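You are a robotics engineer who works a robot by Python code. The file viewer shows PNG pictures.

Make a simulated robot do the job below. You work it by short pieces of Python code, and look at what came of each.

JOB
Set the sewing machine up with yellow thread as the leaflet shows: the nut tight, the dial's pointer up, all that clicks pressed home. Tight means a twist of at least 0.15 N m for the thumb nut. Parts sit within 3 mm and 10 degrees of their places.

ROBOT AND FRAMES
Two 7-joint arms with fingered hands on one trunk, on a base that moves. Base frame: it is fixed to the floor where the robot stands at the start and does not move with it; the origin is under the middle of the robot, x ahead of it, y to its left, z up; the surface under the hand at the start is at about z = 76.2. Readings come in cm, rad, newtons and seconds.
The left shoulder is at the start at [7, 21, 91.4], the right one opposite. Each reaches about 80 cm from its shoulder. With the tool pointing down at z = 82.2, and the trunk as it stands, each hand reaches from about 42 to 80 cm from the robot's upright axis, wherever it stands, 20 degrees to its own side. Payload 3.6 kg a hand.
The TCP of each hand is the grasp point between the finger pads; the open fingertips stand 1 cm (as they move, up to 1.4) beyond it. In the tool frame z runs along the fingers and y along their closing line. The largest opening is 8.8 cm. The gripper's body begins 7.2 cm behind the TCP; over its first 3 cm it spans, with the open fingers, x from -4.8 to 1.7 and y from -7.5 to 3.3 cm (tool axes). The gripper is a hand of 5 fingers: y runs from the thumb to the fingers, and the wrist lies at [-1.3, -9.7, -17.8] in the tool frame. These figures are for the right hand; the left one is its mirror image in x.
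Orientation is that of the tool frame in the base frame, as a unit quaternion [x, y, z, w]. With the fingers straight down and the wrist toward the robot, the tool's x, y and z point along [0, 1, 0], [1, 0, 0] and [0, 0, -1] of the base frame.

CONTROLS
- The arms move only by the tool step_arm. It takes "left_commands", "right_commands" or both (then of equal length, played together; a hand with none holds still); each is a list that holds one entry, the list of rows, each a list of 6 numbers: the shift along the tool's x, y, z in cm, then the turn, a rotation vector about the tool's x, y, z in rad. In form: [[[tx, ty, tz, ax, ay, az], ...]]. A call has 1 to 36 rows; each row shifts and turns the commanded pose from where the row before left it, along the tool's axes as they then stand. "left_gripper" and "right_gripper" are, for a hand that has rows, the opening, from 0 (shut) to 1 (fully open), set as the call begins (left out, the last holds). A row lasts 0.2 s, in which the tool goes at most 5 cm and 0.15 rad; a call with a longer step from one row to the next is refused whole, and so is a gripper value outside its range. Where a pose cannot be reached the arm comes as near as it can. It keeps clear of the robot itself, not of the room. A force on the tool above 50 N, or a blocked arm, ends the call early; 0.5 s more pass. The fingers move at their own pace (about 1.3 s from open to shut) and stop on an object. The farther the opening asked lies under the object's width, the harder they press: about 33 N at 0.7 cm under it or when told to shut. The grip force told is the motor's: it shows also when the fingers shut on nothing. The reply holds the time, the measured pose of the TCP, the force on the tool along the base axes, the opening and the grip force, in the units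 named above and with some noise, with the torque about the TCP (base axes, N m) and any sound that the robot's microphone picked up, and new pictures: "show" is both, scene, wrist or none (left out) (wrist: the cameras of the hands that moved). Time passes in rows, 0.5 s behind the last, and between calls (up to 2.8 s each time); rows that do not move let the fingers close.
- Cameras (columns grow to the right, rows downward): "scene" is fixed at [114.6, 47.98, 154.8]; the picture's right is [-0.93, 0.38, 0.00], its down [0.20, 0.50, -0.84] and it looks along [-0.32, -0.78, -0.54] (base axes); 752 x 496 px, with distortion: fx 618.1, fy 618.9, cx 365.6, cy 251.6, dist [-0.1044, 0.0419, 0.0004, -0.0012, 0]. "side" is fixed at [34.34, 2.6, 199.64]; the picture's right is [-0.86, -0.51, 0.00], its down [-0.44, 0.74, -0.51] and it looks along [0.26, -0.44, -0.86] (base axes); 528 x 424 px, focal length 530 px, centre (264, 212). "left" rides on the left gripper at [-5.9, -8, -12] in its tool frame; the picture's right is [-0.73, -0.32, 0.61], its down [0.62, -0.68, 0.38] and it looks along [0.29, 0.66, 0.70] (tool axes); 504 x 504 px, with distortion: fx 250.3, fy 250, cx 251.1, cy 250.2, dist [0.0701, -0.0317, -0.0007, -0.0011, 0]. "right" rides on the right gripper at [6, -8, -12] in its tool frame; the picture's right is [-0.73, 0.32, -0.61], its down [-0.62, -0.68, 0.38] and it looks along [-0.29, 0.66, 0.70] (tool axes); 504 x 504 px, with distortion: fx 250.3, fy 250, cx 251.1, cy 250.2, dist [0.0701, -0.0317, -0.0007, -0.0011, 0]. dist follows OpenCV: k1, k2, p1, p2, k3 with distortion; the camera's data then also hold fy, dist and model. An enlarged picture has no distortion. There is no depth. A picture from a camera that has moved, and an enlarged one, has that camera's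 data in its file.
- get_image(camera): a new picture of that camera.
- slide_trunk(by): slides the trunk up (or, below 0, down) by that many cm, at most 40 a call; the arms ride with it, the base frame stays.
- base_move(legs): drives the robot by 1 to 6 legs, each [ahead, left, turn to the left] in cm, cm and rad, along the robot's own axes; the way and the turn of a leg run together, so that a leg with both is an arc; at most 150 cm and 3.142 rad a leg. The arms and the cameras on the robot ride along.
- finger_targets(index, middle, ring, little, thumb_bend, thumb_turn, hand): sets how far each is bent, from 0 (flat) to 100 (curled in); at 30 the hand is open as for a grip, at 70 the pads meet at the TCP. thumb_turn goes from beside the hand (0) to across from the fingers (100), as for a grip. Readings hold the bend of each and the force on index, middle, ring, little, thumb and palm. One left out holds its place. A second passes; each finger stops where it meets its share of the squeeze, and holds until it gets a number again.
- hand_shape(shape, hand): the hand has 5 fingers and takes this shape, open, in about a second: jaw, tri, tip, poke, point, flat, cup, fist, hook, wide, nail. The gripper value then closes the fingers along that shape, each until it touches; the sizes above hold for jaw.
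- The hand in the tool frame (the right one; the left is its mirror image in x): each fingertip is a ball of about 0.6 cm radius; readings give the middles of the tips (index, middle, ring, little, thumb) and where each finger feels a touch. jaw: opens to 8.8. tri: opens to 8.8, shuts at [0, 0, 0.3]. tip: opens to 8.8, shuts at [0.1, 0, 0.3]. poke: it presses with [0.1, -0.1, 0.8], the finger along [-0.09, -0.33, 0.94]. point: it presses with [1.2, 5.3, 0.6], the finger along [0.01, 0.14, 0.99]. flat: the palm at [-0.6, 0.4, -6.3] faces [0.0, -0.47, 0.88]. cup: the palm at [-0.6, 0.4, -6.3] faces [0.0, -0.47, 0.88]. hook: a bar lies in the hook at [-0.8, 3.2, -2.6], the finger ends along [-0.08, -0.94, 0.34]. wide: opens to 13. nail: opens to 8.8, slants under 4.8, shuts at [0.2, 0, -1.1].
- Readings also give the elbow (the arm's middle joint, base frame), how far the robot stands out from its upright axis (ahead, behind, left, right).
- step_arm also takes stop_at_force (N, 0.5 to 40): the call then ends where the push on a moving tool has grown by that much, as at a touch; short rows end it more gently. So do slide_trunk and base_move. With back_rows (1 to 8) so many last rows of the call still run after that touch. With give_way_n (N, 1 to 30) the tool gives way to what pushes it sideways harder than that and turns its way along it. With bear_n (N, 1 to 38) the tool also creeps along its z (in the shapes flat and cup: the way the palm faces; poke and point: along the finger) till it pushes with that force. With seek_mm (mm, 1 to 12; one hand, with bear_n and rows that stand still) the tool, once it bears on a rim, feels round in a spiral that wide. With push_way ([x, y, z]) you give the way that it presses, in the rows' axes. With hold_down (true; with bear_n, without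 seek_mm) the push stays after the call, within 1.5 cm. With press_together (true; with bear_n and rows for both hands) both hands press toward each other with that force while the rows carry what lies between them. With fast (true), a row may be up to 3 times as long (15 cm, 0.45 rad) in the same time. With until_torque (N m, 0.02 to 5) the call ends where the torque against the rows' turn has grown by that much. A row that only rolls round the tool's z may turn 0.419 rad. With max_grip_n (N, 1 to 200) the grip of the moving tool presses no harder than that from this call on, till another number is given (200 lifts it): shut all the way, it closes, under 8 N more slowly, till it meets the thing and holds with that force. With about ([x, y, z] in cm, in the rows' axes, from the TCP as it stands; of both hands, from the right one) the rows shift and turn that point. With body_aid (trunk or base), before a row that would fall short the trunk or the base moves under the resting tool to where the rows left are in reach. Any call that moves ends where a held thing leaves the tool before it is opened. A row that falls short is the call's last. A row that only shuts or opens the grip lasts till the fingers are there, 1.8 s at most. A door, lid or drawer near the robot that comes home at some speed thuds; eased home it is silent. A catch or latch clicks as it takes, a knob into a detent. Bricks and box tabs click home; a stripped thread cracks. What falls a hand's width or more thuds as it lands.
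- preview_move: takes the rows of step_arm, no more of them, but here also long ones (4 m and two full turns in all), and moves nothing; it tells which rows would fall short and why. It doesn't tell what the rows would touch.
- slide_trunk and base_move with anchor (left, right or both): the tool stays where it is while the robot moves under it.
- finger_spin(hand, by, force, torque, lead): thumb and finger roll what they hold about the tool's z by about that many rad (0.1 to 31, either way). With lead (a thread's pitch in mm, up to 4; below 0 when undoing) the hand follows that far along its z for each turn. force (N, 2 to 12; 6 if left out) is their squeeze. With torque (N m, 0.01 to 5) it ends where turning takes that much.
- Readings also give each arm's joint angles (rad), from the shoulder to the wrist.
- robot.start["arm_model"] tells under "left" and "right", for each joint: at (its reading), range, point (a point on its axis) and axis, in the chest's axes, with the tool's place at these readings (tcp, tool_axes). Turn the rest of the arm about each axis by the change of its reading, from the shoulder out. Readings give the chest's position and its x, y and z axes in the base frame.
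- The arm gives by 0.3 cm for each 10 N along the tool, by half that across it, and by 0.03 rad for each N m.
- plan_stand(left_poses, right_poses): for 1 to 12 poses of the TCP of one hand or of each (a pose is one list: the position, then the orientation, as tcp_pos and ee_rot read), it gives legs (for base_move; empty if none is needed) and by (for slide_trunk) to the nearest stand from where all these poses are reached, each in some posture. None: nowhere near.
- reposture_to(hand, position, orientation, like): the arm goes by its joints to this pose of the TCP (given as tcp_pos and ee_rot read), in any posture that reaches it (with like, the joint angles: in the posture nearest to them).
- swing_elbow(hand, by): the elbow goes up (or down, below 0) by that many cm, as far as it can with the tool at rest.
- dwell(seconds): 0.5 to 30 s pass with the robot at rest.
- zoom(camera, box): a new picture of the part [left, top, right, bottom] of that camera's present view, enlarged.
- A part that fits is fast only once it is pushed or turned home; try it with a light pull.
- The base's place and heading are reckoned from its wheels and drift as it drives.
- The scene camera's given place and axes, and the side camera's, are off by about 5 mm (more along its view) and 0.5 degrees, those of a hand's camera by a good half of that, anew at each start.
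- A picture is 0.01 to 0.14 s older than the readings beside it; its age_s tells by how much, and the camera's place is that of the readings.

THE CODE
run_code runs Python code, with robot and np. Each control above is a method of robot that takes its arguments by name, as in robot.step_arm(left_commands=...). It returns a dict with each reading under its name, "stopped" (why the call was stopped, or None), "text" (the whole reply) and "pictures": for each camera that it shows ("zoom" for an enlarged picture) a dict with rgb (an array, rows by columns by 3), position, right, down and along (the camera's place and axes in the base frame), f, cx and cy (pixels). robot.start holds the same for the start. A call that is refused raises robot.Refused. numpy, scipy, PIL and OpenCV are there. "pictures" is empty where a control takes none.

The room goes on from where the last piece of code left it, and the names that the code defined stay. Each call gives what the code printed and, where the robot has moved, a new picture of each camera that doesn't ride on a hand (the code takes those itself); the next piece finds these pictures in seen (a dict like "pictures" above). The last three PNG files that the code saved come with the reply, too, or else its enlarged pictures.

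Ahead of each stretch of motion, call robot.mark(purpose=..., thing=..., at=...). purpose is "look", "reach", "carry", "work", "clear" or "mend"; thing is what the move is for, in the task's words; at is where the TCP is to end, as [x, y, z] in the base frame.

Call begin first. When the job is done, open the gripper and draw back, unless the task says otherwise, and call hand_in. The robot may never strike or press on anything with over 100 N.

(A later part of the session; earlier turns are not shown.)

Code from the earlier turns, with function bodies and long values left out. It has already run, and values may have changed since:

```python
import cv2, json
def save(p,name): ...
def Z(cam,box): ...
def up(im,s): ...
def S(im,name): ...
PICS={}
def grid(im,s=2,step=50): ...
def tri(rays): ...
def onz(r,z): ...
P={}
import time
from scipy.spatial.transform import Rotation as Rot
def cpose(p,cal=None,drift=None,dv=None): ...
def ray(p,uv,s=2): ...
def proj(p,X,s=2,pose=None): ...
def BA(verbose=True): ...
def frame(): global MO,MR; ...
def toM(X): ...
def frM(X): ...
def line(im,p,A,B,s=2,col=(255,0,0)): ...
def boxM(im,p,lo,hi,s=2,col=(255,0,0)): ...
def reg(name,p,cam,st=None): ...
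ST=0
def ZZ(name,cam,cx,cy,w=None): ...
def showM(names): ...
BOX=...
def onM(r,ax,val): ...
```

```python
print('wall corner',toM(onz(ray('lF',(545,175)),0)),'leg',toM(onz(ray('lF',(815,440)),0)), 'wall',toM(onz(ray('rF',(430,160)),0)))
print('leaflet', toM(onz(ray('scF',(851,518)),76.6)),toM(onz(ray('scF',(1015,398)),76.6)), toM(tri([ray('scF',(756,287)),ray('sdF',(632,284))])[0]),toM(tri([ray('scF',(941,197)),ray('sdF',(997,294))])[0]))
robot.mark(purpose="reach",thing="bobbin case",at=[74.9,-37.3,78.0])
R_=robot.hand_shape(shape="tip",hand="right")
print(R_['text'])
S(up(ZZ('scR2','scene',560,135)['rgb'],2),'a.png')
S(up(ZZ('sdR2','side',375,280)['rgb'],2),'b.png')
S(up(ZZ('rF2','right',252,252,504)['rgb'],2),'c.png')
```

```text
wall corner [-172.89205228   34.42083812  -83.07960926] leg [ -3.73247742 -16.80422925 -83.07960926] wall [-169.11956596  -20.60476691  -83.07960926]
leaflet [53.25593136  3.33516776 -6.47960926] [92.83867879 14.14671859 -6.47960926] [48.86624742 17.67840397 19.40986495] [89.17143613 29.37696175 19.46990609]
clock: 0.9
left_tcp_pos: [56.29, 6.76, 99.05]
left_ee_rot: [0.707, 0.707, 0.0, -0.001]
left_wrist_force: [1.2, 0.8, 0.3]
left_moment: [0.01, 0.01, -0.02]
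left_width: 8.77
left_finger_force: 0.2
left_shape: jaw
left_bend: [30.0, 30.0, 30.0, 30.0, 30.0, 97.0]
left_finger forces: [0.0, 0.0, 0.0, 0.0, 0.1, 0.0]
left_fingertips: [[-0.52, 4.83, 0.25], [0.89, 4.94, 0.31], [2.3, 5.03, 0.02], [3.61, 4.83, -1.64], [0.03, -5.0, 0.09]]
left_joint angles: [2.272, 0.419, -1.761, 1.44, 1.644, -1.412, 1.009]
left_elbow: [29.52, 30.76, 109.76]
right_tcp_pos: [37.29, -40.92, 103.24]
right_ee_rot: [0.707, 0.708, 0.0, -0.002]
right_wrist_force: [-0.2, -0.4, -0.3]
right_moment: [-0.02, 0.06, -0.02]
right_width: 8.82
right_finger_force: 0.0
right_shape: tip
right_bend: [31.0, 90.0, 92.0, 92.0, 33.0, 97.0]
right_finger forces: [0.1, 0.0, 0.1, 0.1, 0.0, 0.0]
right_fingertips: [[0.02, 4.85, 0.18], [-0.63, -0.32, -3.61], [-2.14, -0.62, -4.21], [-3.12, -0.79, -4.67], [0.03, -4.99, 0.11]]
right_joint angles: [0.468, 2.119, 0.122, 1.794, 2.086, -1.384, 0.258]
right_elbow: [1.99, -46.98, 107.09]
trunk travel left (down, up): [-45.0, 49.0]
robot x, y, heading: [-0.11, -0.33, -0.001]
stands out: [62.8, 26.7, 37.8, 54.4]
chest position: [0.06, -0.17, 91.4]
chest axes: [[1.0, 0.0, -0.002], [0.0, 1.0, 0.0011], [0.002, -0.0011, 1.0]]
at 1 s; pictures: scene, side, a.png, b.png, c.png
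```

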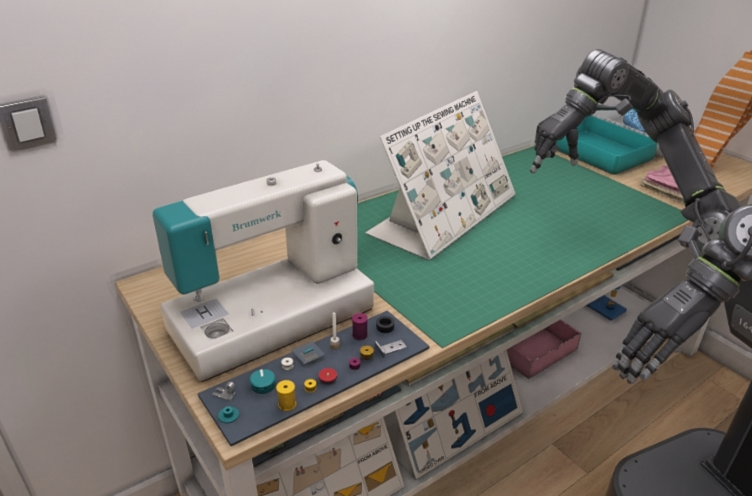

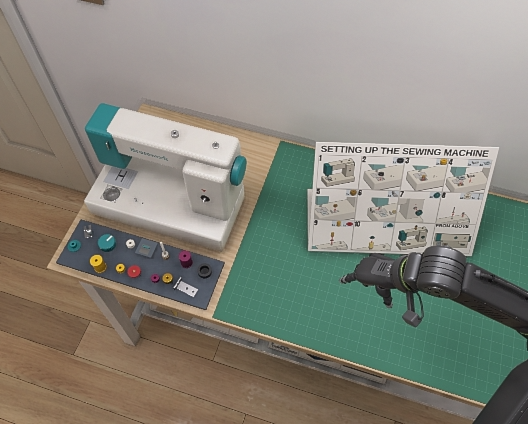

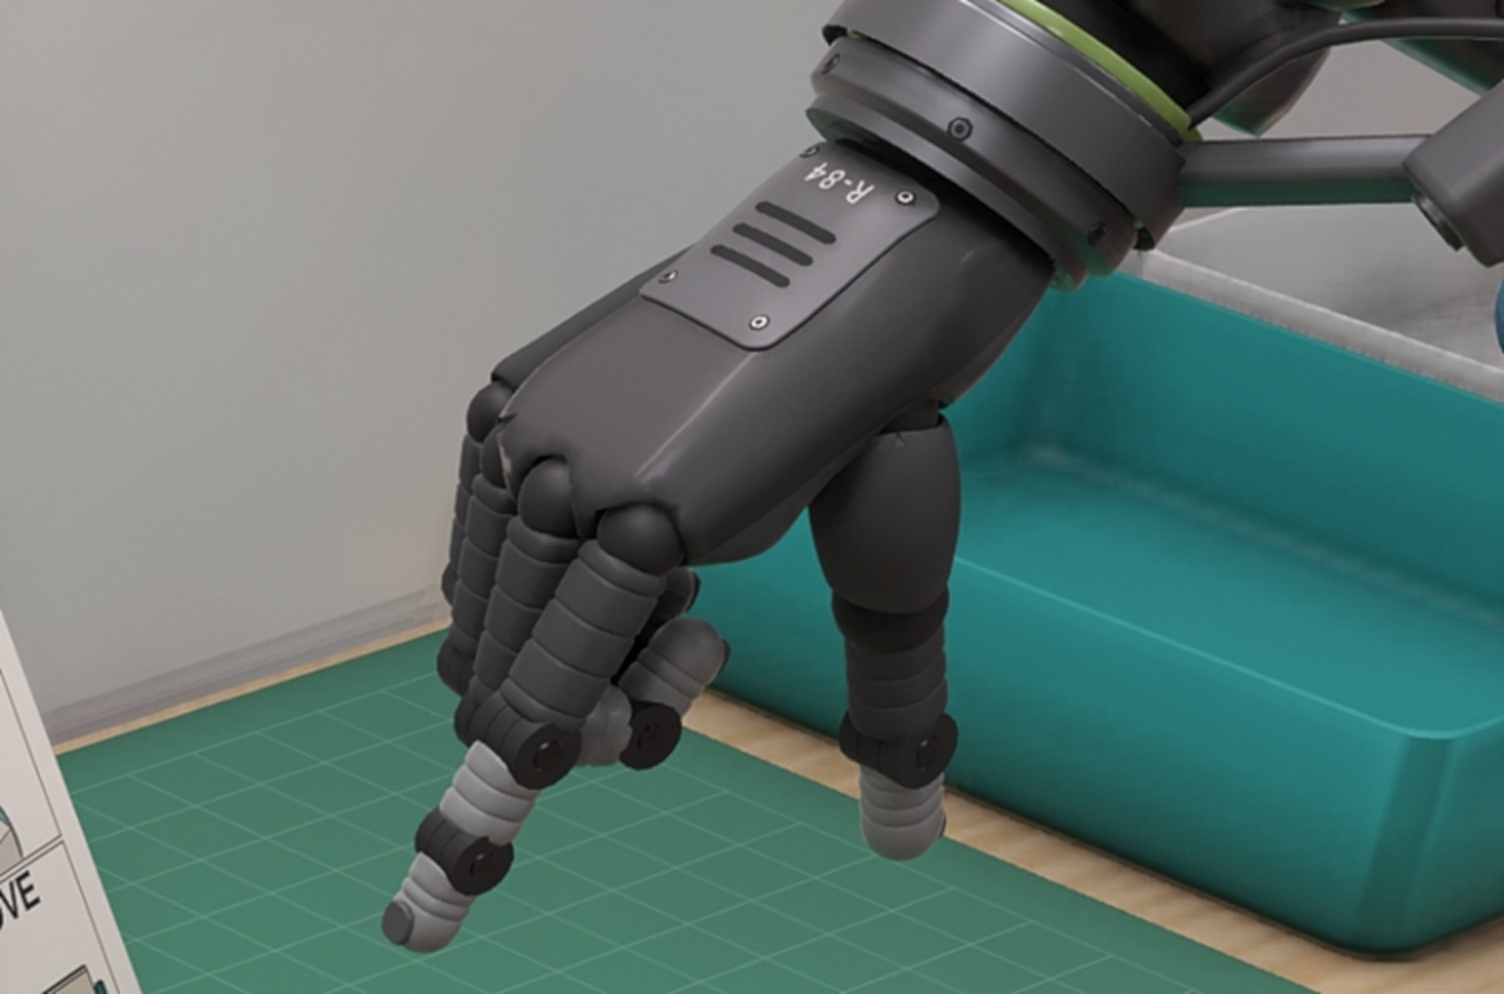

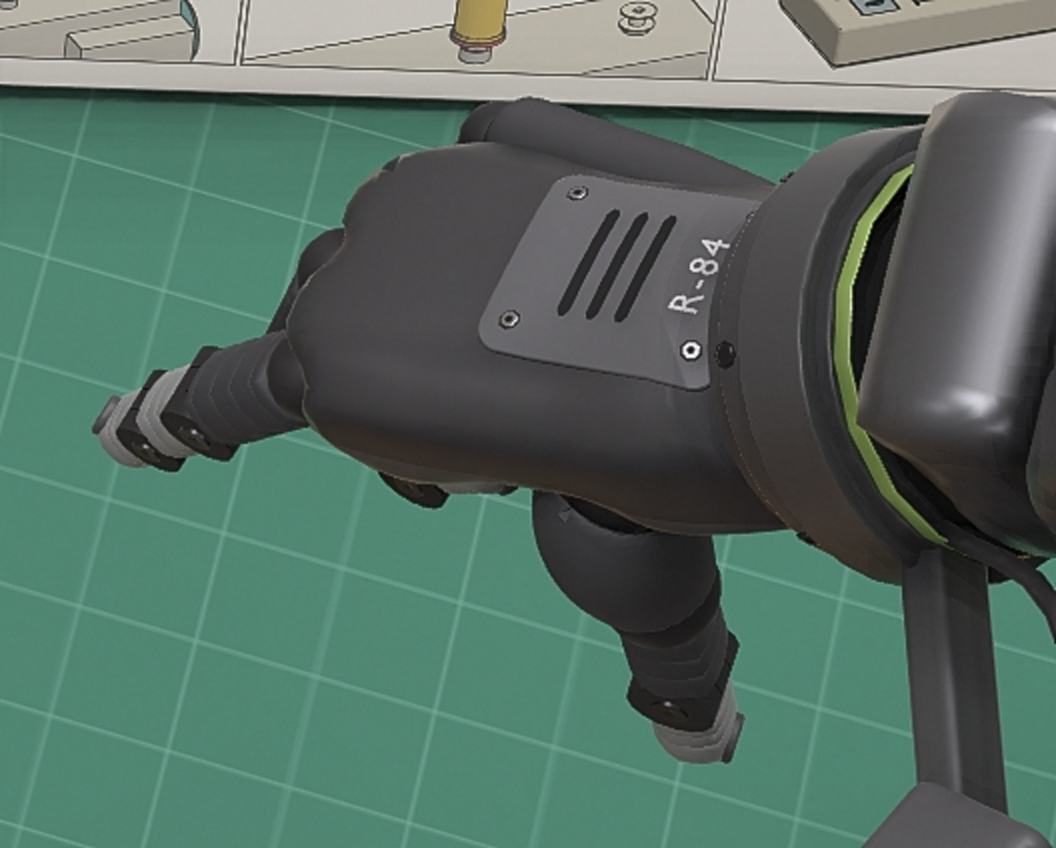

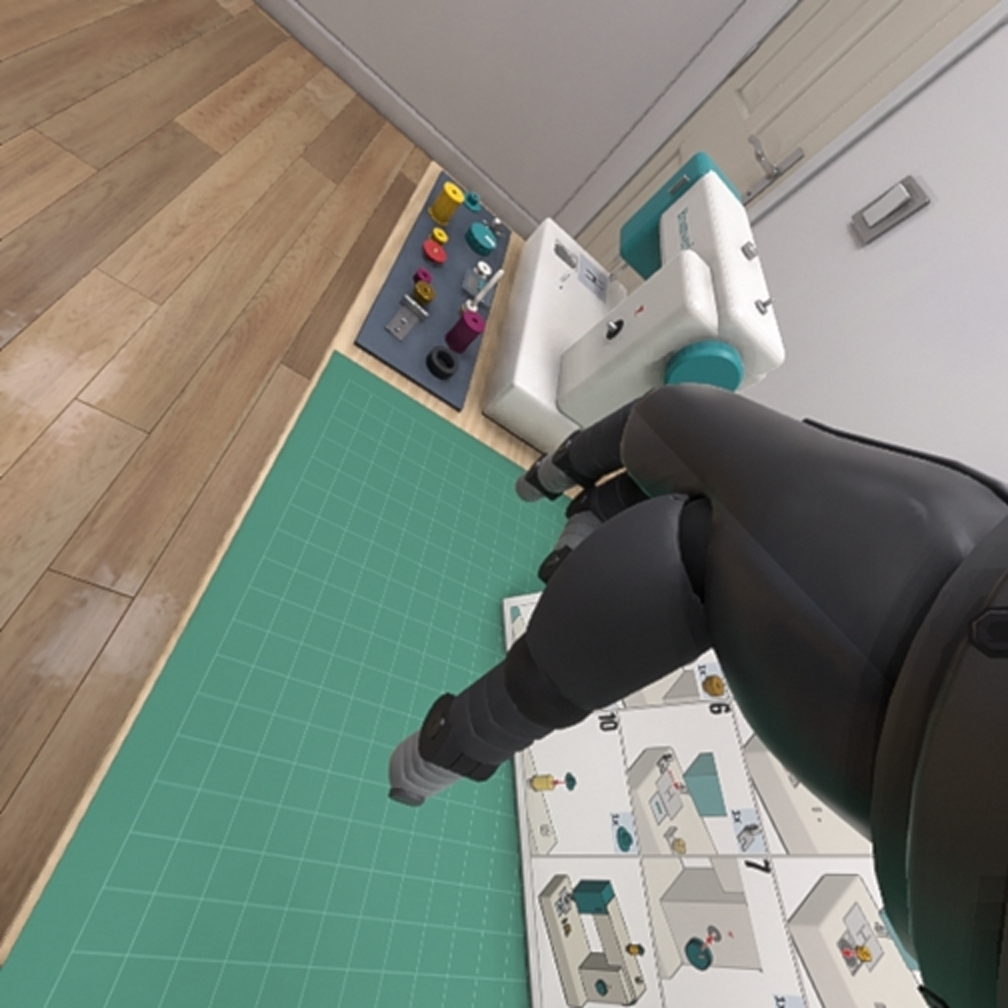

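```python
def pose(r,h): return np.array(r[h+'_tcp_pos'],float),Rot.from_quat(r[h+'_ee_rot']).as_matrix()
p0,R0=pose(R_,'right')
HP={'iPIP':((546,758),(193,435)),'iDIP':((484,866),(147,447)),'itip':((425,918),(127,440)),'tIP':((930,755),(668,710)),'ttip':((901,825),(692,735)),'mDIP':((657,738),(420,490)),'s1':((759,322),(509,319)),'s2':((905,198),(690,350)),'s3':((668,276),(577,192)),'iMCP':((640,545),(305,375)),'lMCP':((497,410),(490,130)),'mMCP':((556,497),(335,265)),'tMCP':((897,620),(655,590)),'tCMC':((890,480),(625,545))}
for k,(a,b) in HP.items():
    x,e=tri([ray('scR2',a),ray('sdR2',b)]); print(k,((x-p0)@R0).round(2),round(e[0],2))
ZZ('scA','scene',620,130,250); ZZ('sdA','side',440,290,176)
S(up(PICS['scA']['rgb'],2),'a.png');S(up(PICS['sdA']['rgb'],2),'b.png')
```

```text
iPIP [ 0.94  3.6  -3.27] 0.01
iDIP [ 0.62  4.28 -1.3 ] 0.04
itip [ 0.07  4.77 -0.14] 0.06
tIP [ 0.71 -4.79 -1.84] 0.03
ttip [ 0.01 -5.25 -0.1 ] 0.08
mDIP [-0.42  0.14 -2.5 ] 0.01
s1 [ -0.06  -0.11 -10.  ] 0.0
s2 [ -0.04  -2.65 -11.77] 0.0
s3 [-2.49 -0.13 -9.97] 0.0
iMCP [ 0.8   2.29 -6.8 ] 0.02
lMCP [-4.22  1.58 -7.26] 0.01
mMCP [-1.01  2.68 -7.03] 0.01
tMCP [ 0.22 -3.83 -4.33] 0.12
tCMC [ 0.79 -2.95 -7.03] 0.19
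at 1 s; pictures: a.png, b.png
```

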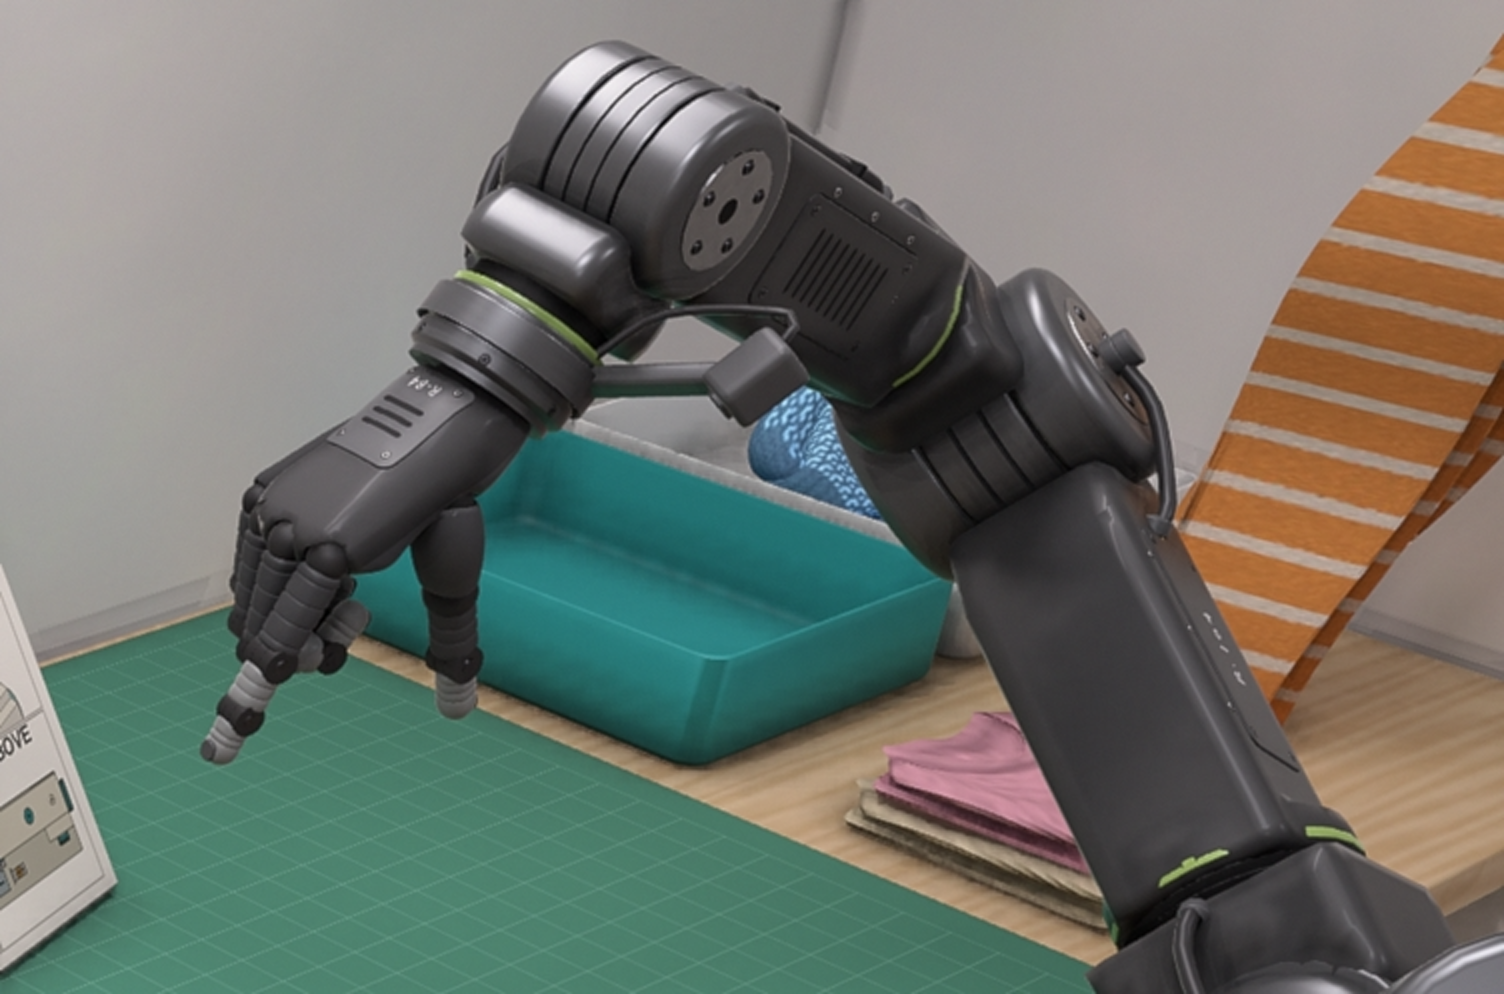

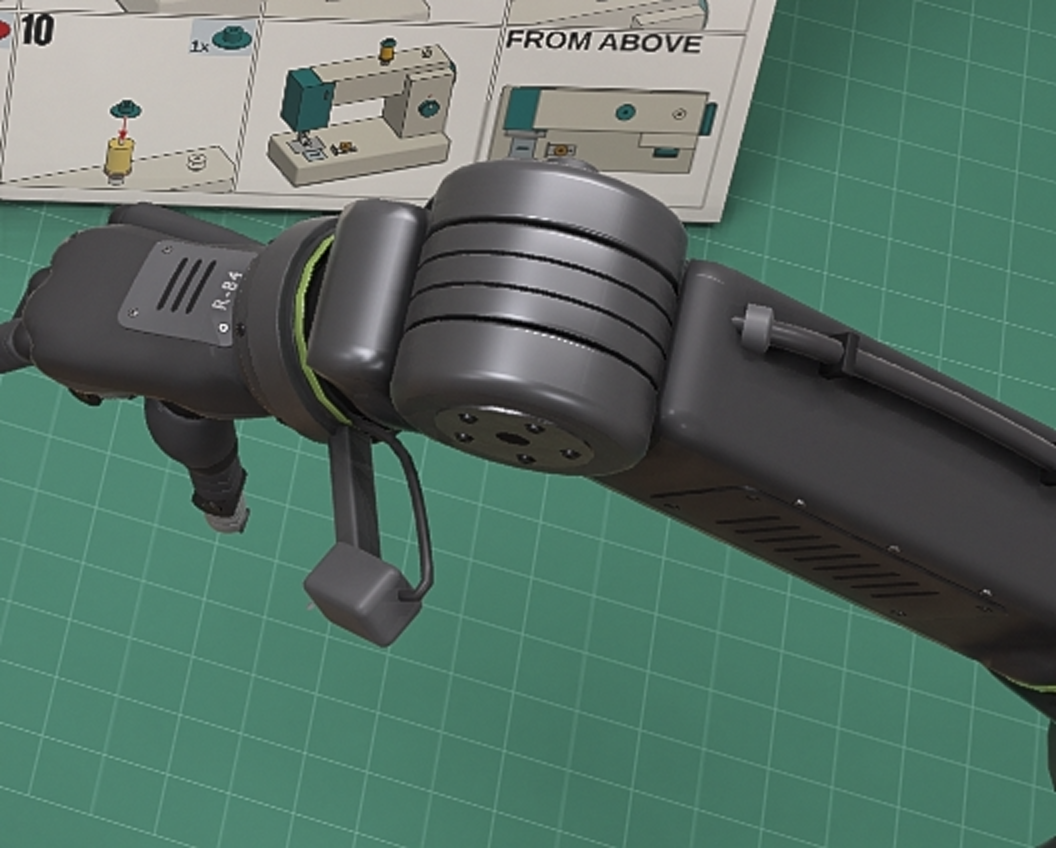

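```python
AM=robot.start['arm_model']
def rodr(ax,t):
    K=np.array([[0,-ax[2],ax[1]],[ax[2],0,-ax[0]],[-ax[1],ax[0],0]]); return np.eye(3)+np.sin(t)*K+(1-np.cos(t))*K@K
ARM={h:dict(at=np.array(m['at']),rng=np.array(m['range']),pt=np.array(m['point']),ax=np.array(m['axis'])/np.linalg.norm(m['axis'],axis=1)[:,None],tcp=np.array(m['tcp']),R=np.array(m['tool_axes']).T) for h,m in AM.items()}
def FK(h,q):
    A=ARM[h]; Rm=np.eye(3); t=np.zeros(3); pts=[];axs=[]
    for i in range(7):
        pts.append(Rm@A['pt'][i]+t); axs.append(Rm@A['ax'][i])
        Ri=rodr(A['ax'][i],q[i]-A['at'][i]); t=t+Rm@(A['pt'][i]-Ri@A['pt'][i]); Rm=Rm@Ri
    return Rm@A['tcp']+t,Rm@A['R'],np.array(pts),np.array(axs)
def IK(h,p,Rt,q0,n=120,k=0.15):
    A=ARM[h]; q=np.array(q0,float); lo,hi=A['rng'].T; mid=(lo+hi)/2; half=(hi-lo)/2
    for it in range(n):
        t,Rm,pts,axs=FK(h,q)
        e=np.r_[(p-t)/30,Rot.from_matrix(Rt@Rm.T).as_rotvec()]
        J=np.vstack([np.cross(axs,t-pts).T/30,axs.T])
        Jp=J.T@np.linalg.inv(J@J.T+1e-3*np.eye(6))
        u=(q-mid)/half; g=-(u**5*2+0.3*u)/half
        dq=Jp@e+(np.eye(7)-np.linalg.pinv(J)@J)@g*(k if it<n-10 else 0)
        m=np.abs(dq).max(); dq*=min(1,0.3/m) if m>0 else 1
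        q=np.clip(q+dq,lo,hi)
    t,Rm,pts,axs=FK(h,q)
    err=np.linalg.norm(p-t)+30*np.linalg.norm(Rot.from_matrix(Rt@Rm.T).as_rotvec())
    return q,err,np.minimum(q-lo,hi-q).min(),pts
def toolR(h,head,tilt=0,pitch=0):
    # in machine frame. head: heading of tool y (deg); tilt>0: little-finger side down; pitch>0: fingers point more forward
    a=np.radians(head); y=np.array([np.cos(a),np.sin(a),0]); z=np.array([0,0,-1.]); x=np.cross(y,z)
    Rm=np.array([x,y,z]).T
    s=1 if h=='right' else -1
    return Rm@rodr([0,1,0],s*np.radians(tilt))@rodr([1,0,0],-np.radians(pitch))
def HAND(h,w=2.0):
    yt=w/2+0.55; f=(yt-0.6)/4.25
    L=lambda a,b:np.array(a)*(1-f)+np.array(b)*f
    iP=L([0.45,2.7,-2.8],[0.35,3.7,-3.0]); iD=L([0.25,1.7,-0.95],[0.15,4.35,-1.1])
    tM=L([0.2,-2.2,-4.0],[0.1,-3.7,-4.05]); tI=L([0.1,-1.4,-1.3],[0.05,-4.65,-1.55])
    C=[([0.75,2.4,-6.5],iP,.8),(iP,iD,.7),(iD,[0.05,yt,0.25],.62),
       ([-1,2.8,-6.75],[-1,2.6,-2.7],.8),([-1,2.6,-2.7],[-.9,.3,-2.2],.72),([-.9,.3,-2.2],[-.63,-.32,-3.61],.65),
       ([-2.7,2.4,-6.9],[-2.5,2.1,-3.1],.8),([-2.5,2.1,-3.1],[-2.3,0,-2.8],.72),([-2.3,0,-2.8],[-2.14,-.62,-4.2],.65),
       ([-4.05,1.7,-7],[-3.7,1.5,-3.9],.75),([-3.7,1.5,-3.9],[-3.3,-.2,-3.4],.68),([-3.3,-.2,-3.4],[-3.12,-.79,-4.67],.62),
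       ([0.3,-2.3,-7.6],(tM+[0.3,-2.3,-7.6])/2,1.35),([0.3,-2.3,-7.6],tM,.95),(tM,tI,.8),(tI,[0,-yt,0.2],.65),
       ([0.5,1.6,-7.2],[0.2,-3,-10.3],1.25),([-1.3,1.9,-7.3],[-1.3,-3,-10.3],1.4),([-3.6,1,-7.4],[-2.9,-3,-10.3],1.2),
       ([-1.3,-5.2,-11.9],[-1.3,-6.4,-13.4],3.6),([-1.3,-9.7,-17.8],[-1.3,-9.7,-17.9],5.6),
       ([1,-5.2,-11.9],[6.3,-8.8,-12.9],0.8),([6.3,-8.8,-12.9],[6.3,-8.8,-12.91],2.0)]
    pts=[];rad=[];ids=[]
    for i,(a,b,r) in enumerate(C):
        a=np.array(a,float);b=np.array(b,float);n=max(1,int(np.linalg.norm(b-a)/0.4))
        for t in np.linspace(0,1,n+1): pts.append(a+(b-a)*t);rad.append(r);ids.append(i)
    pts=np.array(pts)
    if h=='left': pts[:,0]*=-1
    return pts,np.array(rad),np.array(ids)
NAMES=['iprox','imid','idist','mprox','mmid','mdist','rprox','rmid','rdist','lprox','lmid','ldist','thenar','tmeta','tprox','tdist','palm1','palm2','palm3','flange','wrist','camarm','cam']
def sdbox(X,lo,hi,r=0):
    lo=np.array(lo)+r;hi=np.array(hi)-r; d=np.maximum(lo-X,X-hi); return np.linalg.norm(np.maximum(d,0),axis=1)+np.minimum(d.max(1),0)-r
def sdcyl(X,c,r,z0,z1):
    d=np.stack([np.linalg.norm(X[:,:2]-c[:2],axis=1)-r,np.maximum(z0-X[:,2],X[:,2]-z1)],1); return np.linalg.norm(np.maximum(d,0),axis=1)+np.minimum(d.max(1),0)
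MATZ=-6.22
def mkOBST():
    m=lambda k:toM(P[k])
    O={k:('b',lo,hi,0.5) for k,(lo,hi) in BOX.items()}
    O['table']=('b',[-8.8,-21.8,-10],[150,36,MATZ],0); O['lever']=('b',[1.6,3.3,15.3],[2.1,4.2,18.1],0)
    for k,r in dict(yspool=1.55,pspool=1.55,ybob=1.03,pbob=1.03,wbob=1.03,felt=1.65,nut=1.25,case=1.8).items(): O[k]=('c',m(k),r,MATZ,m(k)[2])
    O['cap']=('c',m('cap'),1.7,MATZ,MATZ+.25);O['caphub']=('c',m('cap'),.8,MATZ,m('cap')[2])
    O['dial']=('c',np.array([2.9,-11.5]),2.2,MATZ,-4.33); O['pin']=('c',m('pintop'),.33,MATZ,1.9); O['pinbase']=('c',m('pintop'),.9,MATZ,-4.6)
    O['cover']=('b',[11.08,-11.72,MATZ],[15.5,-7.35,-5.05],0); O['foot']=('c',np.array([-3,-10.]),1.5,MATZ,-4.1)
    O['fence']=('b',[24.3,-17.8,MATZ],[25.2,-14.3,-4.8],0)
    O['stud']=('c',m('stud'),.25,0,1.55); O['pbar']=('c',np.array([0,7.6]),.35,1.4,7); O['needle']=('c',np.array([0,5.6]),.1,2.3,7)
    return O
OB=mkOBST()
def clear(h,p,Rm,w,skip=(),top=4,notips=False):
    pts,rad,ids=HAND(h,w); X=pts@Rm.T+p; out=[]
    for k,o in OB.items():
        if k in skip: continue
        d=(sdbox(X,*o[1:]) if o[0]=='b' else sdcyl(X,*o[1:]))-rad
        if notips: d=np.where((ids==2)|(ids==15),99,d)
        i=d.argmin(); out.append((round(float(d[i]),2),k,NAMES[ids[i]]))
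    return sorted(out)[:top]
print(toolR('right',90,25).round(2))
for h in ['right','left']:
  for hd in [45,70,90,110,135,160]:
    for t in [0,15,25]:
        print(h,hd,t,'recess',clear(h,np.array([0,0,1.]),toolR(h,hd,t),4.2,top=2,notips=True),'| case',clear(h,np.array([29.84,-10.86,-4.9]),toolR(h,hd,t),4.6,skip=['case','table'],top=1))
```

```text
[[-0.91  0.   -0.42]
 [ 0.    1.    0.  ]
 [ 0.42  0.   -0.91]]
right 45 0 recess [(0.91, 'head', 'iprox'), (1.32, 'bed', 'imid')] | case [(2.0, 'pspool', 'tprox')]
right 45 15 recess [(1.34, 'bed', 'imid'), (1.91, 'head', 'iprox')] | case [(2.22, 'pspool', 'tdist')]
right 45 25 recess [(1.31, 'bed', 'imid'), (2.47, 'stud', 'rprox')] | case [(2.19, 'pspool', 'tdist')]
right 70 0 recess [(0.56, 'head', 'iprox'), (1.32, 'bed', 'imid')] | case [(2.59, 'bed', 'iprox')]
right 70 15 recess [(1.04, 'head', 'iprox'), (1.34, 'bed', 'imid')] | case [(2.85, 'bed', 'iprox')]
right 70 25 recess [(1.31, 'bed', 'imid'), (1.4, 'head', 'iprox')] | case [(3.02, 'fence', 'tdist')]
right 90 0 recess [(0.4, 'head', 'mprox'), (1.32, 'bed', 'imid')] | case [(2.53, 'bed', 'iprox')]
right 90 15 recess [(0.4, 'head', 'mprox'), (1.34, 'bed', 'imid')] | case [(2.53, 'bed', 'iprox')]
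right 90 25 recess [(0.53, 'head', 'mprox'), (1.31, 'bed', 'imid')] | case [(2.53, 'bed', 'iprox')]
right 110 0 recess [(0.02, 'head', 'rprox'), (1.32, 'bed', 'imid')] | case [(1.98, 'pspool', 'iprox')]
right 110 15 recess [(-0.53, 'head', 'rprox'), (1.34, 'bed', 'imid')] | case [(2.43, 'bed', 'mprox')]
right 110 25 recess [(-0.68, 'head', 'mprox'), (1.31, 'bed', 'imid')] | case [(2.14, 'bed', 'mprox')]
right 135 0 recess [(-0.82, 'head', 'lprox'), (1.19, 'needle', 'rprox')] | case [(0.65, 'pspool', 'iprox')]
right 135 15 recess [(-1.69, 'head', 'palm3'), (0.72, 'needle', 'rprox')] | case [(1.2, 'bed', 'lprox')]
right 135 25 recess [(-1.76, 'head', 'palm2'), (-0.72, 'arm', 'wrist')] | case [(0.54, 'bed', 'rprox')]
right 160 0 recess [(-1.14, 'head', 'lprox'), (0.5, 'needle', 'lprox')] | case [(-0.14, 'pspool', 'iprox')]
right 160 15 recess [(-3.62, 'arm', 'wrist'), (-2.39, 'head', 'palm3')] | case [(0.16, 'pspool', 'iprox')]
right 160 25 recess [(-6.3, 'arm', 'wrist'), (-2.06, 'head', 'palm2')] | case [(-0.91, 'bed', 'lprox')]
left 45 0 recess [(-0.82, 'head', 'lprox'), (1.19, 'needle', 'rprox')] | case [(0.99, 'pspool', 'lmid')]
left 45 15 recess [(-1.72, 'head', 'palm3'), (0.72, 'needle', 'rprox')] | case [(0.44, 'pspool', 'ldist')]
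left 45 25 recess [(-1.76, 'head', 'palm2'), (0.28, 'needle', 'mprox')] | case [(-0.06, 'bed', 'lprox')]
left 70 0 recess [(0.02, 'head', 'rprox'), (1.32, 'bed', 'imid')] | case [(0.12, 'pspool', 'lmid')]
left 70 15 recess [(-0.56, 'head', 'rprox'), (1.34, 'bed', 'imid')] | case [(-0.73, 'pspool', 'lmid')]
left 70 25 recess [(-0.68, 'head', 'mprox'), (1.31, 'bed', 'imid')] | case [(-1.19, 'pspool', 'ldist')]
left 90 0 recess [(0.4, 'head', 'mprox'), (1.32, 'bed', 'imid')] | case [(0.12, 'pspool', 'lmid')]
left 90 15 recess [(0.4, 'head', 'mprox'), (1.34, 'bed', 'imid')] | case [(-0.99, 'pspool', 'lmid')]
left 90 25 recess [(0.47, 'head', 'mprox'), (1.31, 'bed', 'imid')] | case [(-1.7, 'pspool', 'lmid')]
left 110 0 recess [(0.56, 'head', 'iprox'), (1.32, 'bed', 'imid')] | case [(-0.02, 'pspool', 'rprox')]
left 110 15 recess [(1.04, 'head', 'iprox'), (1.34, 'bed', 'imid')] | case [(-0.87, 'pspool', 'lprox')]
left 110 25 recess [(1.31, 'bed', 'imid'), (1.4, 'head', 'iprox')] | case [(-1.23, 'pspool', 'rprox')]
left 135 0 recess [(0.91, 'head', 'iprox'), (1.32, 'bed', 'imid')] | case [(0.11, 'pspool', 'rprox')]
left 135 15 recess [(1.34, 'bed', 'imid'), (1.91, 'head', 'iprox')] | case [(-0.11, 'pspool', 'mprox')]
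left 135 25 recess [(1.31, 'bed', 'imid'), (2.53, 'head', 'iprox')] | case [(-0.41, 'pspool', 'mprox')]
left 160 0 recess [(-0.71, 'arm', 'cam'), (1.32, 'bed', 'imid')] | case [(0.18, 'pspool', 'iprox')]
left 160 15 recess [(1.34, 'bed', 'imid'), (2.63, 'arm', 'cam')] | case [(-0.13, 'pspool', 'iprox')]
left 160 25 recess [(1.31, 'bed', 'imid'), (3.78, 'head', 'iprox')] | case [(-0.21, 'pspool', 'iprox')]
at 1 s; pictures: none, as the robot has not moved
```

```python
for h,sg in [('left',1),('right',-1)]:
  for hd in [70,80,90,100]:
    for t in [40,45,50,55,60,70]:
      for pt in [0,15]:
        c=clear(h,np.array([-1.1,7.6,2.1]),toolR(h,hd,sg*t,pt),1.6,skip=['pbar'],top=3)
        if c[0][0]>-0.1: print(h,hd,t,pt,c)
for h in ['right','left']:
    for t in [-20,-10,0,10,20]:
        print(h,t,clear(h,np.array([13.3,-9.55,-5.4]),toolR(h,90,t),5.2,skip=['cover','table'],top=2),clear(h,np.array([0,0,0.85]),toolR(h,90,t),5,top=1,notips=True))
S(up(ZZ('scft','scene',229,391,42)['rgb'],1.5),'a.png')
S(up(ZZ('sdft','side',88,231,30)['rgb'],2),'b.png')
S(up(ZZ('scst','scene',199,295,42)['rgb'],1.5),'c.png')
```

```text
left 70 50 15 [(-0.06, 'head', 'iprox'), (0.69, 'needle', 'tdist'), (1.02, 'bed', 'lmid')]
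left 70 55 0 [(0.07, 'head', 'iprox'), (0.58, 'bed', 'lprox'), (0.84, 'needle', 'tdist')]
left 70 55 15 [(0.39, 'head', 'iprox'), (0.62, 'bed', 'lmid'), (0.65, 'needle', 'tdist')]
left 70 60 0 [(0.11, 'bed', 'lprox'), (0.55, 'head', 'iprox'), (0.83, 'needle', 'tdist')]
left 70 60 15 [(0.22, 'bed', 'lmid'), (0.61, 'needle', 'tdist'), (0.82, 'head', 'iprox')]
left 80 50 0 [(0.0, 'head', 'iprox'), (0.64, 'needle', 'tdist'), (1.13, 'bed', 'lmid')]
left 80 50 15 [(0.2, 'head', 'iprox'), (0.53, 'needle', 'tdist'), (1.03, 'bed', 'lmid')]
left 80 55 0 [(0.46, 'head', 'iprox'), (0.63, 'needle', 'tdist'), (0.72, 'bed', 'lprox')]
left 80 55 15 [(0.49, 'needle', 'tdist'), (0.63, 'bed', 'lmid'), (0.63, 'head', 'iprox')]
left 80 60 0 [(0.26, 'bed', 'lprox'), (0.61, 'needle', 'tdist'), (0.89, 'head', 'iprox')]
left 80 60 15 [(0.23, 'bed', 'lmid'), (0.45, 'needle', 'tdist'), (1.05, 'head', 'iprox')]
left 90 45 0 [(-0.07, 'head', 'iprox'), (0.46, 'needle', 'tdist'), (1.31, 'bed', 'tdist')]
left 90 50 0 [(0.36, 'head', 'iprox'), (0.45, 'needle', 'tdist'), (1.14, 'bed', 'lmid')]
left 90 50 15 [(0.3, 'head', 'thenar'), (0.35, 'needle', 'tdist'), (1.01, 'bed', 'lmid')]
left 90 55 0 [(0.44, 'needle', 'tdist'), (0.73, 'bed', 'lmid'), (0.79, 'head', 'iprox')]
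left 90 55 15 [(0.34, 'needle', 'tdist'), (0.6, 'bed', 'lmid'), (0.72, 'head', 'thenar')]
left 90 60 0 [(0.32, 'bed', 'lmid'), (0.42, 'needle', 'tdist'), (1.19, 'head', 'iprox')]
left 90 60 15 [(0.2, 'bed', 'lmid'), (0.33, 'needle', 'tdist'), (1.13, 'head', 'thenar')]
left 100 50 0 [(-0.01, 'head', 'thenar'), (0.31, 'needle', 'tdist'), (1.12, 'bed', 'lmid')]
left 100 50 15 [(0.15, 'needle', 'tdist'), (0.2, 'head', 'thenar'), (0.97, 'bed', 'lmid')]
left 100 55 0 [(0.3, 'needle', 'tdist'), (0.46, 'head', 'thenar'), (0.7, 'bed', 'lmid')]
left 100 55 15 [(0.16, 'needle', 'tdist'), (0.57, 'bed', 'lmid'), (0.57, 'head', 'thenar')]
left 100 60 0 [(0.29, 'bed', 'lmid'), (0.29, 'needle', 'tdist'), (0.94, 'head', 'thenar')]
left 100 60 15 [(0.16, 'needle', 'tdist'), (0.18, 'bed', 'lmid'), (0.96, 'head', 'thenar')]
right -20 [(1.15, 'bed', 'iprox'), (1.5, 'felt', 'tprox')] [(0.4, 'head', 'mprox')]
right -10 [(1.15, 'bed', 'iprox'), (1.52, 'felt', 'tdist')] [(0.4, 'head', 'mprox')]
right 0 [(0.68, 'pin', 'palm3'), (1.15, 'bed', 'iprox')] [(0.4, 'head', 'mprox')]
right 10 [(-0.72, 'pin', 'palm3'), (1.15, 'bed', 'iprox')] [(0.4, 'head', 'mprox')]
right 20 [(-0.97, 'pin', 'palm3'), (0.63, 'pinbase', 'lmid')] [(0.41, 'head', 'mprox')]
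left -20 [(0.73, 'pin', 'palm1'), (1.15, 'bed', 'iprox')] [(0.4, 'head', 'mprox')]
left -10 [(1.15, 'bed', 'iprox'), (1.53, 'felt', 'tdist')] [(0.4, 'head', 'mprox')]
left 0 [(1.15, 'bed', 'iprox'), (1.53, 'felt', 'tdist')] [(0.4, 'head', 'mprox')]
left 10 [(1.15, 'bed', 'iprox'), (1.39, 'wbob', 'rmid')] [(0.4, 'head', 'mprox')]
left 20 [(0.78, 'wbob', 'rmid'), (1.15, 'bed', 'iprox')] [(0.4, 'head', 'mprox')]
at 1 s; pictures: a.png, b.png, c.png
```

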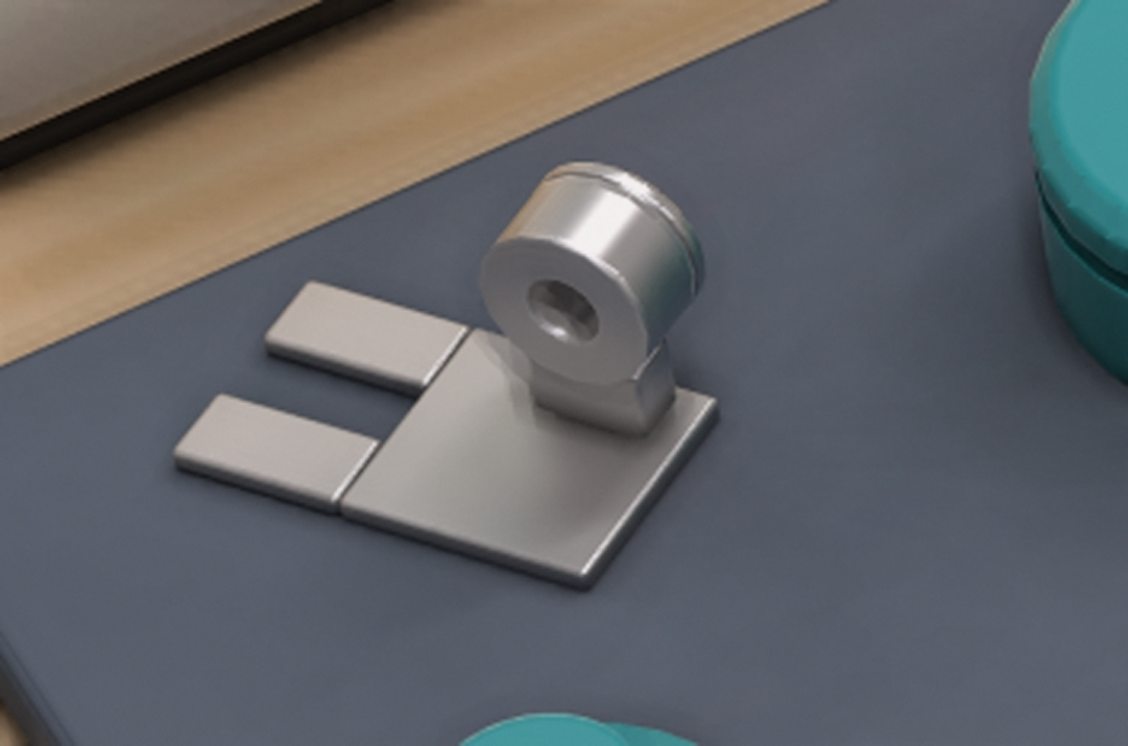

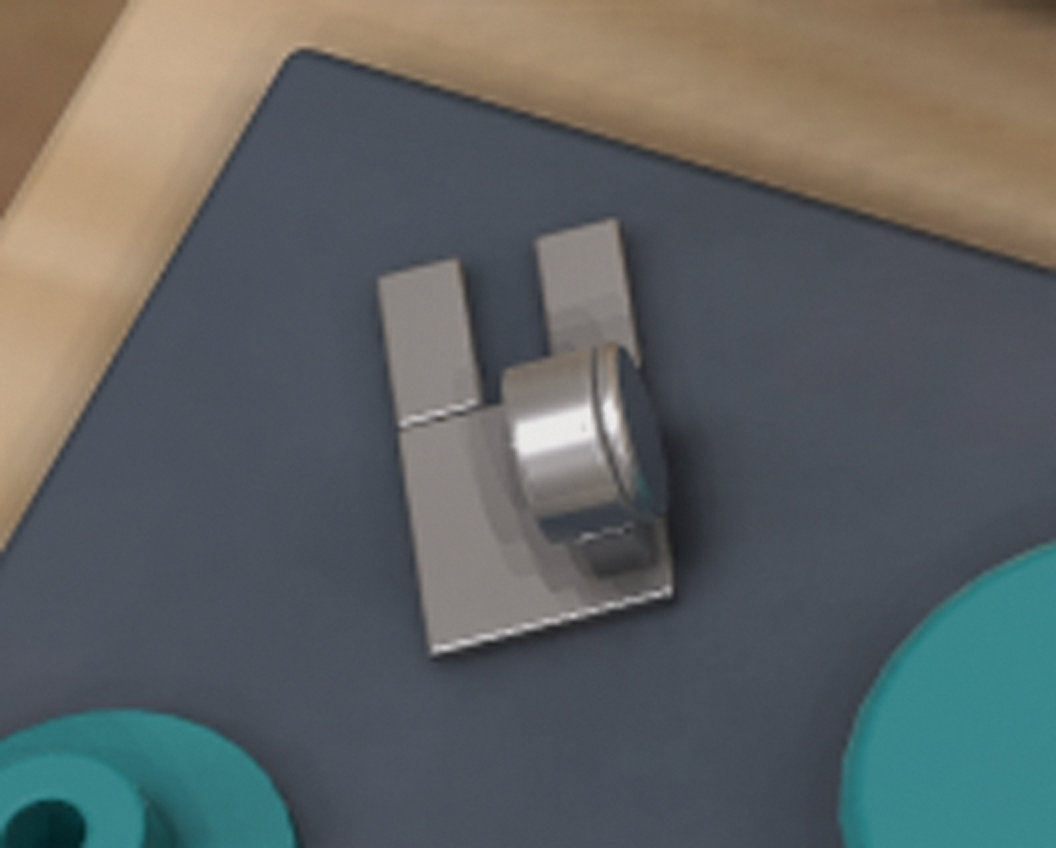

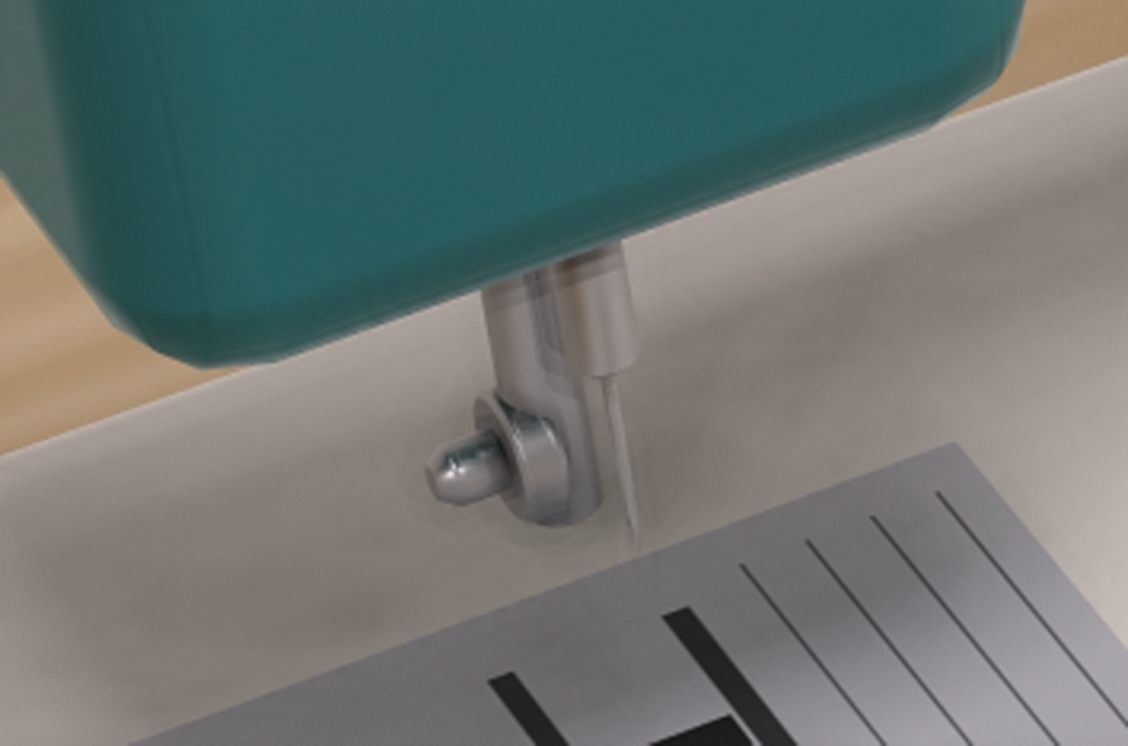

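```python
def dialR(h,g):
    g=np.radians(g); y=np.array([-np.sin(g),0,np.cos(g)]); z=np.array([0,1.,0]); return np.array([np.cross(y,z),y,z]).T
POSES=[('right','case',[29.84,-10.86,-5],toolR('right',80,20)),('right','recess',[0,0,1],toolR('right',70,20)),('right','ybob',[9.4,-16.8,-5.3],toolR('right',90,20)),
('right','cov',[13.3,-9.55,-5.4],toolR('right',90,-10)),('right','cov2',[0,0,1],toolR('right',90,-10)),
('right','guide',[24.7,-16,-5.2],toolR('right',170,-20)),('right','guide2',[4.7,-.2,1],toolR('right',180,-20)),
('right','nutR',[7.2,-.2,1.6],toolR('right',80,0)),
('right','dial',[2.9,-11.5,-5],toolR('right',158,0)),('right','dial2',[26.7,-1,9.25],dialR('right',90)),
('right','top',[17.5,8.7,30],toolR('right',90,20)),('right','cap',[-5.1,-14.5,-5.3],toolR('right',110,10)),
('left','nut',[22,-15.9,-4.8],toolR('left',90,0)),('left','nut2',[7.2,-.2,1.6],toolR('left',110,0)),
('left','foot0',[-3,-10,-4.8],toolR('left',35,0)),('left','foot1',[-3,-10,-4.8],toolR('left',180,0)),
('left','foot2',[-4,-9,-4.8],toolR('left',90,52)),('left','foot3',[-1,7.6,2.1],toolR('left',90,52))]
Q0={'right':[np.array([0.6,0.8,0.2,1.5,1.0,-0.5,0.]),ARM['right']['at']],'left':[np.array([0.6,0.8,-0.2,1.5,-1.0,-0.5,0.]),ARM['left']['at']]}
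def ikM(h,p,Rm,st,q0s=None):
    a,b,hd,z=st; Rb=rodr([0,0,1],np.radians(hd)); c=np.array([a,b,z-83.0+0.0])
    best=None
    for q0 in (q0s or Q0[h]):
        q,err,mg,pts=IK(h,Rb.T@(np.array(p,float)-c),Rb.T@Rm,q0,n=60)
        sc=mg-err
        if best is None or sc>best[0]: best=(sc,q,pts@Rb.T+c)
    return best
t0=time.time()
for st in [(14,-56,90,110),(14,-60,90,110),(14,-56,90,118),(20,-56,95,110),(8,-56,85,110),(14,-56,90,102)]:
    print(st,[(n,round(ikM(h,p,Rm,st)[0],2)) for h,n,p,Rm in POSES])
print(time.time()-t0)
st=(14,-56,90,112)
for h,n,p,Rm in POSES:
    s,q,pts=ikM(h,p,Rm,st); print(h,n,q.round(2),pts[3].round(0))
```

```text
(14, -56, 90, 110) [('case', np.float64(0.27)), ('recess', np.float64(-5.85)), ('ybob', np.float64(-3.14)), ('cov', np.float64(-4.9)), ('cov2', np.float64(-3.69)), ('guide', np.float64(0.25)), ('guide2', np.float64(0.55)), ('nutR', np.float64(-11.45)), ('dial', np.float64(0.51)), ('dial2', np.float64(0.41)), ('top', np.float64(0.29)), ('cap', np.float64(0.1)), ('nut', np.float64(0.13)), ('nut2', np.float64(0.21)), ('foot0', np.float64(0.53)), ('foot1', np.float64(0.02)), ('foot2', np.float64(0.6)), ('foot3', np.float64(0.85))]
(14, -60, 90, 110) [('case', np.float64(0.31)), ('recess', np.float64(0.06)), ('ybob', np.float64(-1.77)), ('cov', np.float64(-3.92)), ('cov2', np.float64(0.05)), ('guide', np.float64(0.39)), ('guide2', np.float64(0.53)), ('nutR', np.float64(-11.03)), ('dial', np.float64(0.53)), ('dial2', np.float64(0.55)), ('top', np.float64(0.25)), ('cap', np.float64(0.21)), ('nut', np.float64(0.16)), ('nut2', np.float64(0.22)), ('foot0', np.float64(0.67)), ('foot1', np.float64(0.05)), ('foot2', np.float64(0.75)), ('foot3', np.float64(0.74))]
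(14, -56, 90, 118) [('case', np.float64(0.43)), ('recess', np.float64(0.07)), ('ybob', np.float64(0.19)), ('cov', np.float64(0.04)), ('cov2', np.float64(-0.6)), ('guide', np.float64(0.43)), ('guide2', np.float64(0.6)), ('nutR', np.float64(-3.19)), ('dial', np.float64(0.55)), ('dial2', np.float64(0.59)), ('top', np.float64(0.35)), ('cap', np.float64(0.2)), ('nut', np.float64(0.06)), ('nut2', np.float64(0.18)), ('foot0', np.float64(0.69)), ('foot1', np.float64(0.02)), ('foot2', np.float64(0.83)), ('foot3', np.float64(0.84))]
(20, -56, 95, 110) [('case', np.float64(0.12)), ('recess', np.float64(-4.91)), ('ybob', np.float64(-0.94)), ('cov', np.float64(-7.06)), ('cov2', np.float64(-1.42)), ('guide', np.float64(0.22)), ('guide2', np.float64(0.55)), ('nutR', np.float64(-12.17)), ('dial', np.float64(0.49)), ('dial2', np.float64(0.35)), ('top', np.float64(0.28)), ('cap', np.float64(0.08)), ('nut', np.float64(0.14)), ('nut2', np.float64(0.23)), ('foot0', np.float64(0.65)), ('foot1', np.float64(0.04)), ('foot2', np.float64(0.71)), ('foot3', np.float64(0.68))]
(8, -56, 85, 110) [('case', np.float64(0.37)), ('recess', np.float64(-3.05)), ('ybob', np.float64(0.02)), ('cov', np.float64(-3.25)), ('cov2', np.float64(-9.7)), ('guide', np.float64(0.32)), ('guide2', np.float64(0.54)), ('nutR', np.float64(-10.28)), ('dial', np.float64(0.52)), ('dial2', np.float64(0.5)), ('top', np.float64(0.29)), ('cap', np.float64(0.16)), ('nut', np.float64(0.12)), ('nut2', np.float64(0.2)), ('foot0', np.float64(0.45)), ('foot1', np.float64(-0.1)), ('foot2', np.float64(0.49)), ('foot3', np.float64(1.01))]
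(14, -56, 90, 102) [('case', np.float64(0.17)), ('recess', np.float64(-3.47)), ('ybob', np.float64(0.04)), ('cov', np.float64(-17.52)), ('cov2', np.float64(-1.14)), ('guide', np.float64(0.13)), ('guide2', np.float64(0.5)), ('nutR', np.float64(-24.48)), ('dial', np.float64(0.5)), ('dial2', np.float64(0.28)), ('top', np.float64(0.18)), ('cap', np.float64(0.28)), ('nut', np.float64(0.21)), ('nut2', np.float64(0.22)), ('foot0', np.float64(0.44)), ('foot1', np.float64(-0.0)), ('foot2', np.float64(0.44)), ('foot3', np.float64(0.78))]
12.879410028457642
right case [ 0.35  0.91 -0.8   2.18  0.38 -1.12  1.34] [ 58. -40.  11.]
right recess [ 0.87 -0.13 -1.05  1.35  0.09 -1.41  1.54] [ 29. -25.  11.]
right ybob [ 0.03  0.05 -0.72  2.12 -0.15 -1.41  0.83] [ 35. -46.  -2.]
right cov [ 0.06 -0.4  -0.44  1.81 -0.72 -1.41  0.2 ] [ 22. -45.   2.]
right cov2 [ 1.26 -0.24 -1.48  1.03  0.56 -1.41  1.23] [ 25. -21.  20.]
right guide [ 0.66  0.98 -1.18  2.22  0.79 -0.83 -0.3 ] [ 59. -37.  15.]
right guide2 [ 1.22  0.24 -1.41  1.38  1.25 -0.85 -0.58] [ 39. -20.  19.]
right nutR [ 0.53 -0.4  -0.39  1.43 -0.58 -1.41  0.55] [ 22. -33.   6.]
right dial [ 1.09  0.27 -1.51  1.65  0.96 -0.9   0.24] [ 40. -22.  15.]
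right dial2 [ 0.25  0.77 -0.59  2.07  0.2  -0.22 -0.99] [ 55. -41.   7.]
right top [ 1.95  0.4  -1.64  1.23  1.57 -1.1   1.01] [ 44. -22.  40.]
right cap [ 0.86 -0.03 -1.42  1.61  0.31 -1.33  1.25] [ 31. -26.   9.]
left nut [ 1.66 -0.09 -2.19  1.89  0.85 -1.3   2.26] [ -2. -19.  30.]
left nut2 [ 1.76  0.32 -2.13  1.7   1.01 -1.21  1.94] [-15. -20.  33.]
left foot0 [ 1.07  1.06 -1.5   1.95  1.24 -0.69 -0.05] [-32. -34.  21.]
left foot1 [ 1.86  0.15 -2.53  1.72  1.67 -1.29  2.96] [-10. -19.  36.]
left foot2 [ 0.97  1.19 -1.65  1.86  0.66  0.02  1.6 ] [-35. -38.  21.]
left foot3 [ 0.91  0.75 -1.03  1.32  1.71 -0.56  0.42] [-26. -29.  15.]
at 1 s; pictures: none, as the robot has not moved
```

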